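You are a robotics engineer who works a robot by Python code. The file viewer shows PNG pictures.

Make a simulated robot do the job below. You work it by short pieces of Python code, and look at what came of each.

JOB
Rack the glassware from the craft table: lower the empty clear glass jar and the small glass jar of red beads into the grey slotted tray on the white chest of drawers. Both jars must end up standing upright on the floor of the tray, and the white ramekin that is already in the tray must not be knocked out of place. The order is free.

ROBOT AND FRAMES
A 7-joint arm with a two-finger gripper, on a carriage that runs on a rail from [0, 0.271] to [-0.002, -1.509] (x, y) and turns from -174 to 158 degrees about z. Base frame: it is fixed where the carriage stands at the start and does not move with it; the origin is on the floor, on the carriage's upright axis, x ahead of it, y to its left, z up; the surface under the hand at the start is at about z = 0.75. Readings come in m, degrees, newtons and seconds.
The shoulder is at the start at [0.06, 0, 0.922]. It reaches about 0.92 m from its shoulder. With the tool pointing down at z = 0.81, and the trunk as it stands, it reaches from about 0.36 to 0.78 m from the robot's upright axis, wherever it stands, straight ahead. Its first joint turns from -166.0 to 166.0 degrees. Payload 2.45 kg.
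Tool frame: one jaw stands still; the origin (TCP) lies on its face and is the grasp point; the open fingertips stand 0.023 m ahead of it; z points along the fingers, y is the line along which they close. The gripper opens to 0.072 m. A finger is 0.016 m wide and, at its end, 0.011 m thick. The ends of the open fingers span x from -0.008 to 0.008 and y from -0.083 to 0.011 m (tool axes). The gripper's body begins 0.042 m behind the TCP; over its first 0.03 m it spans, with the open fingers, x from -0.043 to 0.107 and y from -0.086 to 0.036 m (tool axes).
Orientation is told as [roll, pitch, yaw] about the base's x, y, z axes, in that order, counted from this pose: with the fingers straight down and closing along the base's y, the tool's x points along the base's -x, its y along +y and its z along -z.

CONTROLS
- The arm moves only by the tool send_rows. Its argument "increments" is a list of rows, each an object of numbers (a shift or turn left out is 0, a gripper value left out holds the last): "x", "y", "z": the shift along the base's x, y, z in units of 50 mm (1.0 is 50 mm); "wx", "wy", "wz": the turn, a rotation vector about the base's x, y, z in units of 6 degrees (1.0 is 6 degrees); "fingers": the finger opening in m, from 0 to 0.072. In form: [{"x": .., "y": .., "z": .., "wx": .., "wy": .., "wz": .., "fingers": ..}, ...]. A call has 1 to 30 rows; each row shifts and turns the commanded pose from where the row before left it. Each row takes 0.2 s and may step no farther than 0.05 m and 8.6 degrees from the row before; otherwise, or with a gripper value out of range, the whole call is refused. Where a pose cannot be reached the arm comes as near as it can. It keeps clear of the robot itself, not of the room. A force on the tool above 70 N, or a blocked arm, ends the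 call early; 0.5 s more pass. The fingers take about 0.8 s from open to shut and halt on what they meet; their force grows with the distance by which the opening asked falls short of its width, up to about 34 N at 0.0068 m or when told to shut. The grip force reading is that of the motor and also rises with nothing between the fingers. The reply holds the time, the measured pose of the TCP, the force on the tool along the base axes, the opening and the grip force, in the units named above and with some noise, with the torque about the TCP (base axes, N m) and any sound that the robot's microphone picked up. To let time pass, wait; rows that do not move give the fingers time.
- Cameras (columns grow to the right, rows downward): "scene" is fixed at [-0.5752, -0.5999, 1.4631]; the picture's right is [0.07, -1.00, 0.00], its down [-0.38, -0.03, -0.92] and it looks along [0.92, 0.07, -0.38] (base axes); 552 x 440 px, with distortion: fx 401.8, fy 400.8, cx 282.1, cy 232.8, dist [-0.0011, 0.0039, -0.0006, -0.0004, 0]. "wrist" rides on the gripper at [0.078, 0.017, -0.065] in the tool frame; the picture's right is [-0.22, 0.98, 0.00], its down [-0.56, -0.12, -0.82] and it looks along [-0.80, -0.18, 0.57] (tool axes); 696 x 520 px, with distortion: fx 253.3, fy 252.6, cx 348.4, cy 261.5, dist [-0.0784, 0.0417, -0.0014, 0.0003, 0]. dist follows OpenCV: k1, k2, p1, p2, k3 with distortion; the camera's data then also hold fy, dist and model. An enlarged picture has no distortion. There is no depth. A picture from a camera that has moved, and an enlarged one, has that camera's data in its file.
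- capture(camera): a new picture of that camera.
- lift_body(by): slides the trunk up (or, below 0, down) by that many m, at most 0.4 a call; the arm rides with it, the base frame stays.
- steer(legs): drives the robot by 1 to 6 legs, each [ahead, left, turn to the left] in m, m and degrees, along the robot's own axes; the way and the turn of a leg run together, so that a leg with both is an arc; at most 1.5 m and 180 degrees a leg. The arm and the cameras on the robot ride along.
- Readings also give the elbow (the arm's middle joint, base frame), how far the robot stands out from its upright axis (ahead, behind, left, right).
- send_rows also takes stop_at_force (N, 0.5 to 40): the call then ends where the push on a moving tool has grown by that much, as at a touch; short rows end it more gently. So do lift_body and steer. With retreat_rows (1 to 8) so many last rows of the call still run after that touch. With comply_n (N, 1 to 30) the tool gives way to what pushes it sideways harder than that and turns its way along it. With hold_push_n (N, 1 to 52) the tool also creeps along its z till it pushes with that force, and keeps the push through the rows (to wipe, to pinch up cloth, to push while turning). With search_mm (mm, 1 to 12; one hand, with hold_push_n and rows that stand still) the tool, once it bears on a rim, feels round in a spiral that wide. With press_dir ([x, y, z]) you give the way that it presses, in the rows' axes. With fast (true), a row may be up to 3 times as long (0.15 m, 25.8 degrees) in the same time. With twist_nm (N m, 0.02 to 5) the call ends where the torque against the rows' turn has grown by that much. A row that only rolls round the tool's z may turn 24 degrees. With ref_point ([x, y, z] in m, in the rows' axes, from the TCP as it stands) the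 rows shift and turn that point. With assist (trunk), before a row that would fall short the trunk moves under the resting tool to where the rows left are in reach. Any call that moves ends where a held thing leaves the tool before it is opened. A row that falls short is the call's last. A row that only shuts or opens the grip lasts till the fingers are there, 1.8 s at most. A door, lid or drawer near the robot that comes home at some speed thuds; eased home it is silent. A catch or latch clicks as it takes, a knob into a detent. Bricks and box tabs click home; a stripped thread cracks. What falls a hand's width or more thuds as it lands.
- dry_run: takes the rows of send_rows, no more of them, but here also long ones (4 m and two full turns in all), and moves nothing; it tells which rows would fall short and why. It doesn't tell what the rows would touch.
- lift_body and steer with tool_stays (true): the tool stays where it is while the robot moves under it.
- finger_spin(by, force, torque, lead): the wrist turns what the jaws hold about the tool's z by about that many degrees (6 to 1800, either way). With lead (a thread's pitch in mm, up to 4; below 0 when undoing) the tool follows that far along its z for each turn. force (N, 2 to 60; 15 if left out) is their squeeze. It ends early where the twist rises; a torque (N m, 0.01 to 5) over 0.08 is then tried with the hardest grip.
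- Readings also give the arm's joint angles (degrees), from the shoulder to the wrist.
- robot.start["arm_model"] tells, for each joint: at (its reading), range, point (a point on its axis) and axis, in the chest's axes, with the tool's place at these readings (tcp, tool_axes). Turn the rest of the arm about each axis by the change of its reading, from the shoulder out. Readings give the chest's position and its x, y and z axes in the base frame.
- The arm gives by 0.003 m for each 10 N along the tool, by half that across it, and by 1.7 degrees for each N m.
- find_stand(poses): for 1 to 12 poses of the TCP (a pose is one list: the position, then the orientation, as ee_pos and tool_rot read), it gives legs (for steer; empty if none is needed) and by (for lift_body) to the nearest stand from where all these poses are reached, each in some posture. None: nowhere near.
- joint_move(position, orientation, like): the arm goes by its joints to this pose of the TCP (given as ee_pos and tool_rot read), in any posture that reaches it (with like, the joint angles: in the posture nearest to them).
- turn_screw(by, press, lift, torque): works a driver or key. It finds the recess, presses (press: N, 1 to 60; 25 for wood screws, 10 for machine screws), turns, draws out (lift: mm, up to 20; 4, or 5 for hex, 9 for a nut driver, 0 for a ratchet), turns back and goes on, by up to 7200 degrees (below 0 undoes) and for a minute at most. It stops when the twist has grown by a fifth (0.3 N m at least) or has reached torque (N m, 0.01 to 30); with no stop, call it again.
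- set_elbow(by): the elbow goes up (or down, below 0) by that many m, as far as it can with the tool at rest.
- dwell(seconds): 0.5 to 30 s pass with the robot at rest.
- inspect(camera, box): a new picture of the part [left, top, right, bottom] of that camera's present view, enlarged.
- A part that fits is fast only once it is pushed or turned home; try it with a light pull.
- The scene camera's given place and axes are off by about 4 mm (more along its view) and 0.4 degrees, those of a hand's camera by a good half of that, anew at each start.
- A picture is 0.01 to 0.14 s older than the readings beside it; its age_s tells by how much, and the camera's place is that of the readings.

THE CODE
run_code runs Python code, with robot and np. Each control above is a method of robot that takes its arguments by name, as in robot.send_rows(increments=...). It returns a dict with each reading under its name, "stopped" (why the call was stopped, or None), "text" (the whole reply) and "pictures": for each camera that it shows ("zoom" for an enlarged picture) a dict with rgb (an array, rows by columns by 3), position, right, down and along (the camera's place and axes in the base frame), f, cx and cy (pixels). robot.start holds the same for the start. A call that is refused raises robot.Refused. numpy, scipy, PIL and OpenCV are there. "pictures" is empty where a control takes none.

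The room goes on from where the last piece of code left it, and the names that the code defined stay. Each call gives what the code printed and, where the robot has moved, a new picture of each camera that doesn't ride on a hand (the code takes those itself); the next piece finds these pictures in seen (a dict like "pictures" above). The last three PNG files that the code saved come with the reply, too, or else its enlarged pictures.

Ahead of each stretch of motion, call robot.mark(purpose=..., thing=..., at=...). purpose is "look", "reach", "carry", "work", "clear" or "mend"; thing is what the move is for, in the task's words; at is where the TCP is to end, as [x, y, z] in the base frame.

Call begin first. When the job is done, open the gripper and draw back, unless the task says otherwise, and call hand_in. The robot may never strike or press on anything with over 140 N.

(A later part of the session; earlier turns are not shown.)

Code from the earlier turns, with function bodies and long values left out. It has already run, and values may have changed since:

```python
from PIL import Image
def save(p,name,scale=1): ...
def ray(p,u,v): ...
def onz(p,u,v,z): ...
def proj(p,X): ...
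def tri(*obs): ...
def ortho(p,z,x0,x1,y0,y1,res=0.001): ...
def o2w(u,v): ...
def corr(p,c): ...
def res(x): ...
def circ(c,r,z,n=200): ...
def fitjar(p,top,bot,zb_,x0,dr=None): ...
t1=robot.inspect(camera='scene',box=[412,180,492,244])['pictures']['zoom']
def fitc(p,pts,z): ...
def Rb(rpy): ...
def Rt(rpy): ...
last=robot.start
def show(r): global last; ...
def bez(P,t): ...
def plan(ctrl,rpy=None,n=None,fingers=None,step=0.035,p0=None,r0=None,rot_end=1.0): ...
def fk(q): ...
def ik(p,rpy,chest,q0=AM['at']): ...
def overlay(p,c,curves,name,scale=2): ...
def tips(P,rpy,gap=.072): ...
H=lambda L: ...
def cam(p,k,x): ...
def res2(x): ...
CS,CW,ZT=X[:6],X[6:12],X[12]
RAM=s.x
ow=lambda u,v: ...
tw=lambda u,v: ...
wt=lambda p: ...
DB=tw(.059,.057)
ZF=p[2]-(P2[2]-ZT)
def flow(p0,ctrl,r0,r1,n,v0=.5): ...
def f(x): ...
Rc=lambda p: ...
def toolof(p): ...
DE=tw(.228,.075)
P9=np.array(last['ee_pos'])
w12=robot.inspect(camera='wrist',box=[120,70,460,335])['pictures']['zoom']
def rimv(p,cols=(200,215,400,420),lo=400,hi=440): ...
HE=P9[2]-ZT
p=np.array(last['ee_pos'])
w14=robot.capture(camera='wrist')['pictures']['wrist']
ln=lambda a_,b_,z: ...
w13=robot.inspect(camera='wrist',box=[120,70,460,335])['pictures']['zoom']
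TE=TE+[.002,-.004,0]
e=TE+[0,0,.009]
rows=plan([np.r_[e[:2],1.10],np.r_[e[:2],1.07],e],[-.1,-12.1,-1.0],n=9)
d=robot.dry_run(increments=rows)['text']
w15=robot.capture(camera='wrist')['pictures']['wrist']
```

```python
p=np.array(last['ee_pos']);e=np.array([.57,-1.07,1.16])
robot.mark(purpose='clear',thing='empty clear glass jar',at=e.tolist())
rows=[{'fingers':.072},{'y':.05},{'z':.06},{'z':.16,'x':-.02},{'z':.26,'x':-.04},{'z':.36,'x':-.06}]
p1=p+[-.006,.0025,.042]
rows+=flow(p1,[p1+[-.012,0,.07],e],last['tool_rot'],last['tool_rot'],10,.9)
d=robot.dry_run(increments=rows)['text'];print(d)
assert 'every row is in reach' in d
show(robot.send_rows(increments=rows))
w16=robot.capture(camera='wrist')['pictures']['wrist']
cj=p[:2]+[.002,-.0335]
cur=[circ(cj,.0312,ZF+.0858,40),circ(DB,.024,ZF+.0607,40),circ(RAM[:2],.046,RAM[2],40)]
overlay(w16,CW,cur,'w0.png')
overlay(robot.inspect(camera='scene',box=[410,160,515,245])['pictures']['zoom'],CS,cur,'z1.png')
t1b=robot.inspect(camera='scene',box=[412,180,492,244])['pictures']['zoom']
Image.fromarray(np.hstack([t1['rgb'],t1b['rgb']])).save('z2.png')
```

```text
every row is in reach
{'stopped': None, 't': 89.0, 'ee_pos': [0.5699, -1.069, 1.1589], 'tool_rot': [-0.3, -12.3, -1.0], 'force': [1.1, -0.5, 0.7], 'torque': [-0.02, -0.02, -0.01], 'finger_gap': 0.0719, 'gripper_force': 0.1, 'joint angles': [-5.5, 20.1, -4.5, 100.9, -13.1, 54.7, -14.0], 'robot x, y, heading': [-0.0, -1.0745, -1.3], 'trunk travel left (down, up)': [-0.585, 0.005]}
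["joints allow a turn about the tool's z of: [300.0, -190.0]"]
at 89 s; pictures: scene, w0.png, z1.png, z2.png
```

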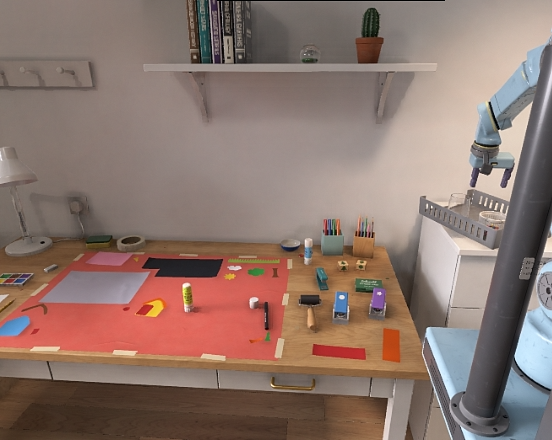

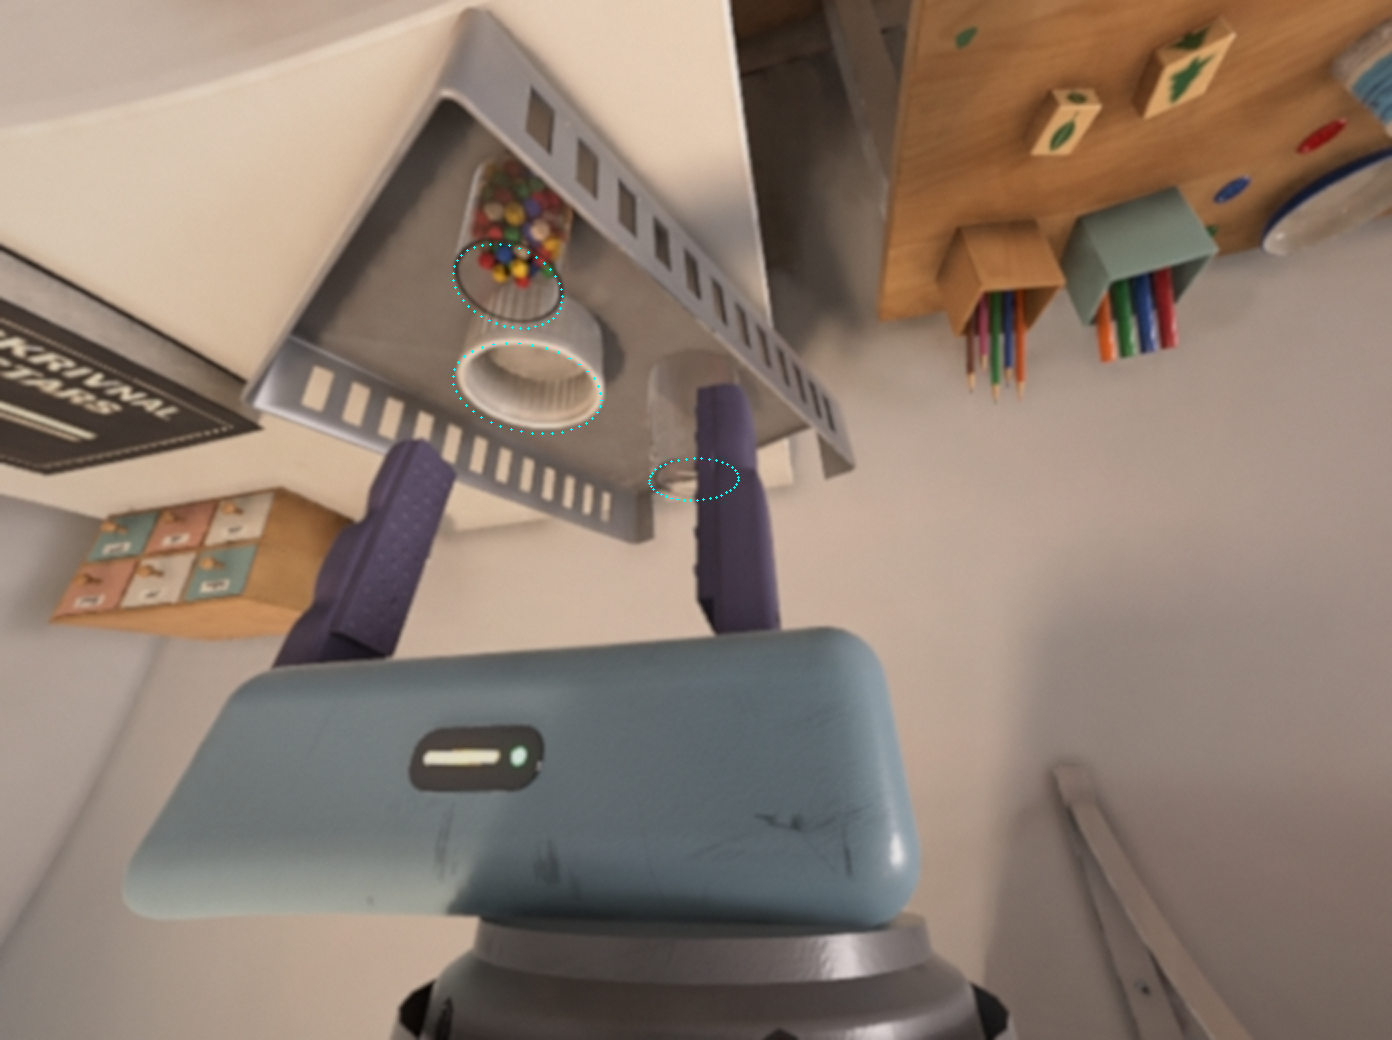

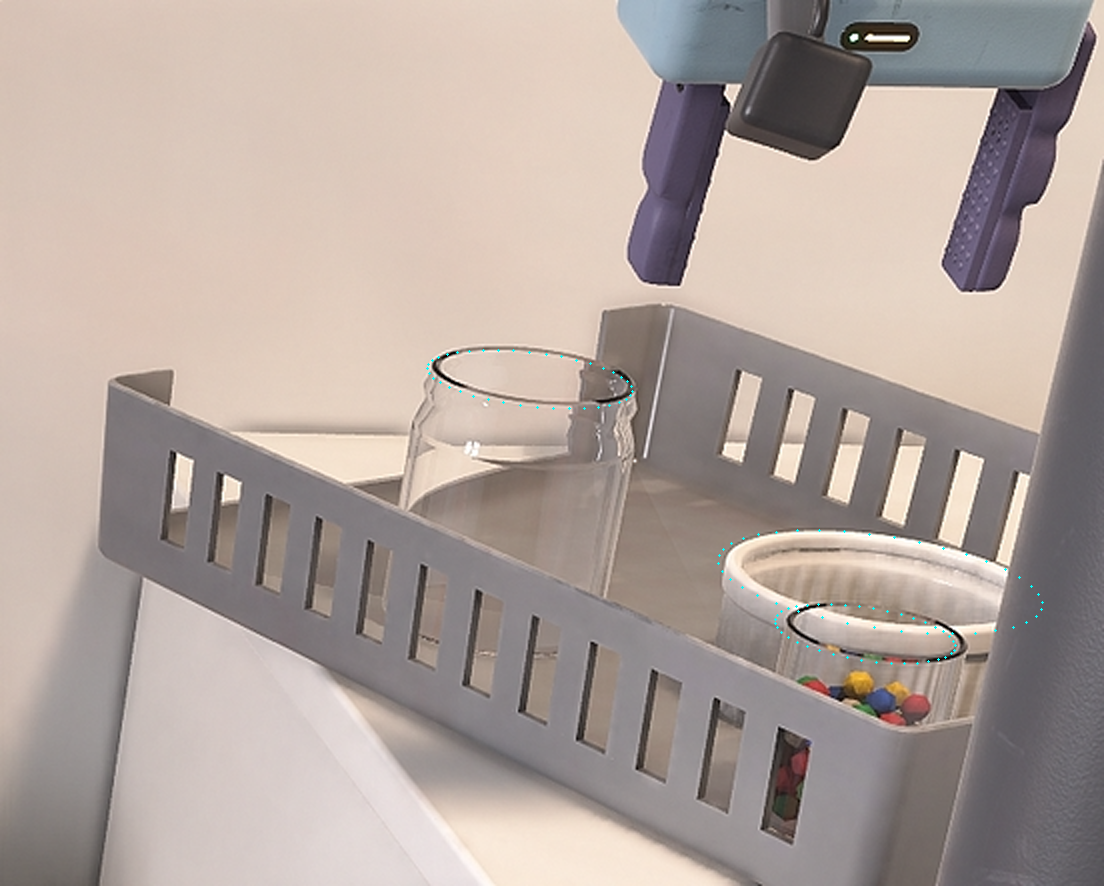

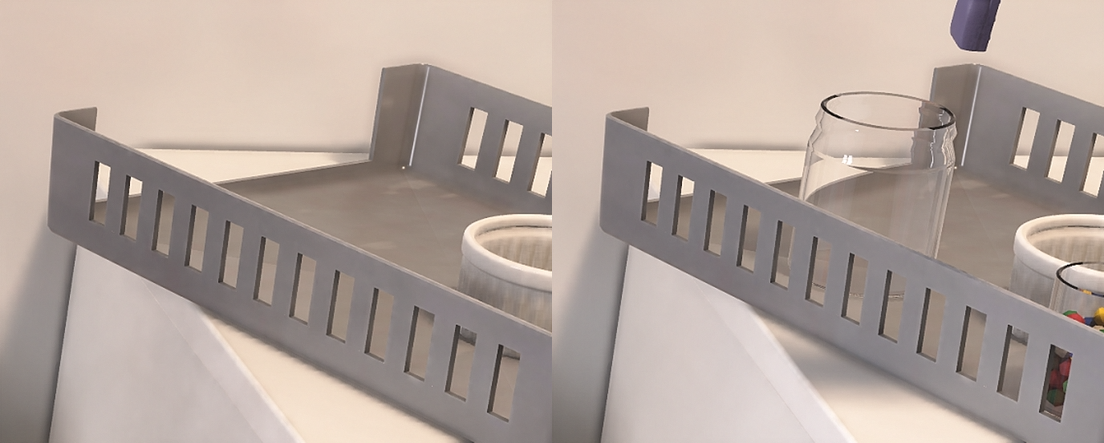

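Request:
hand_in()

```text
Handed in.
```

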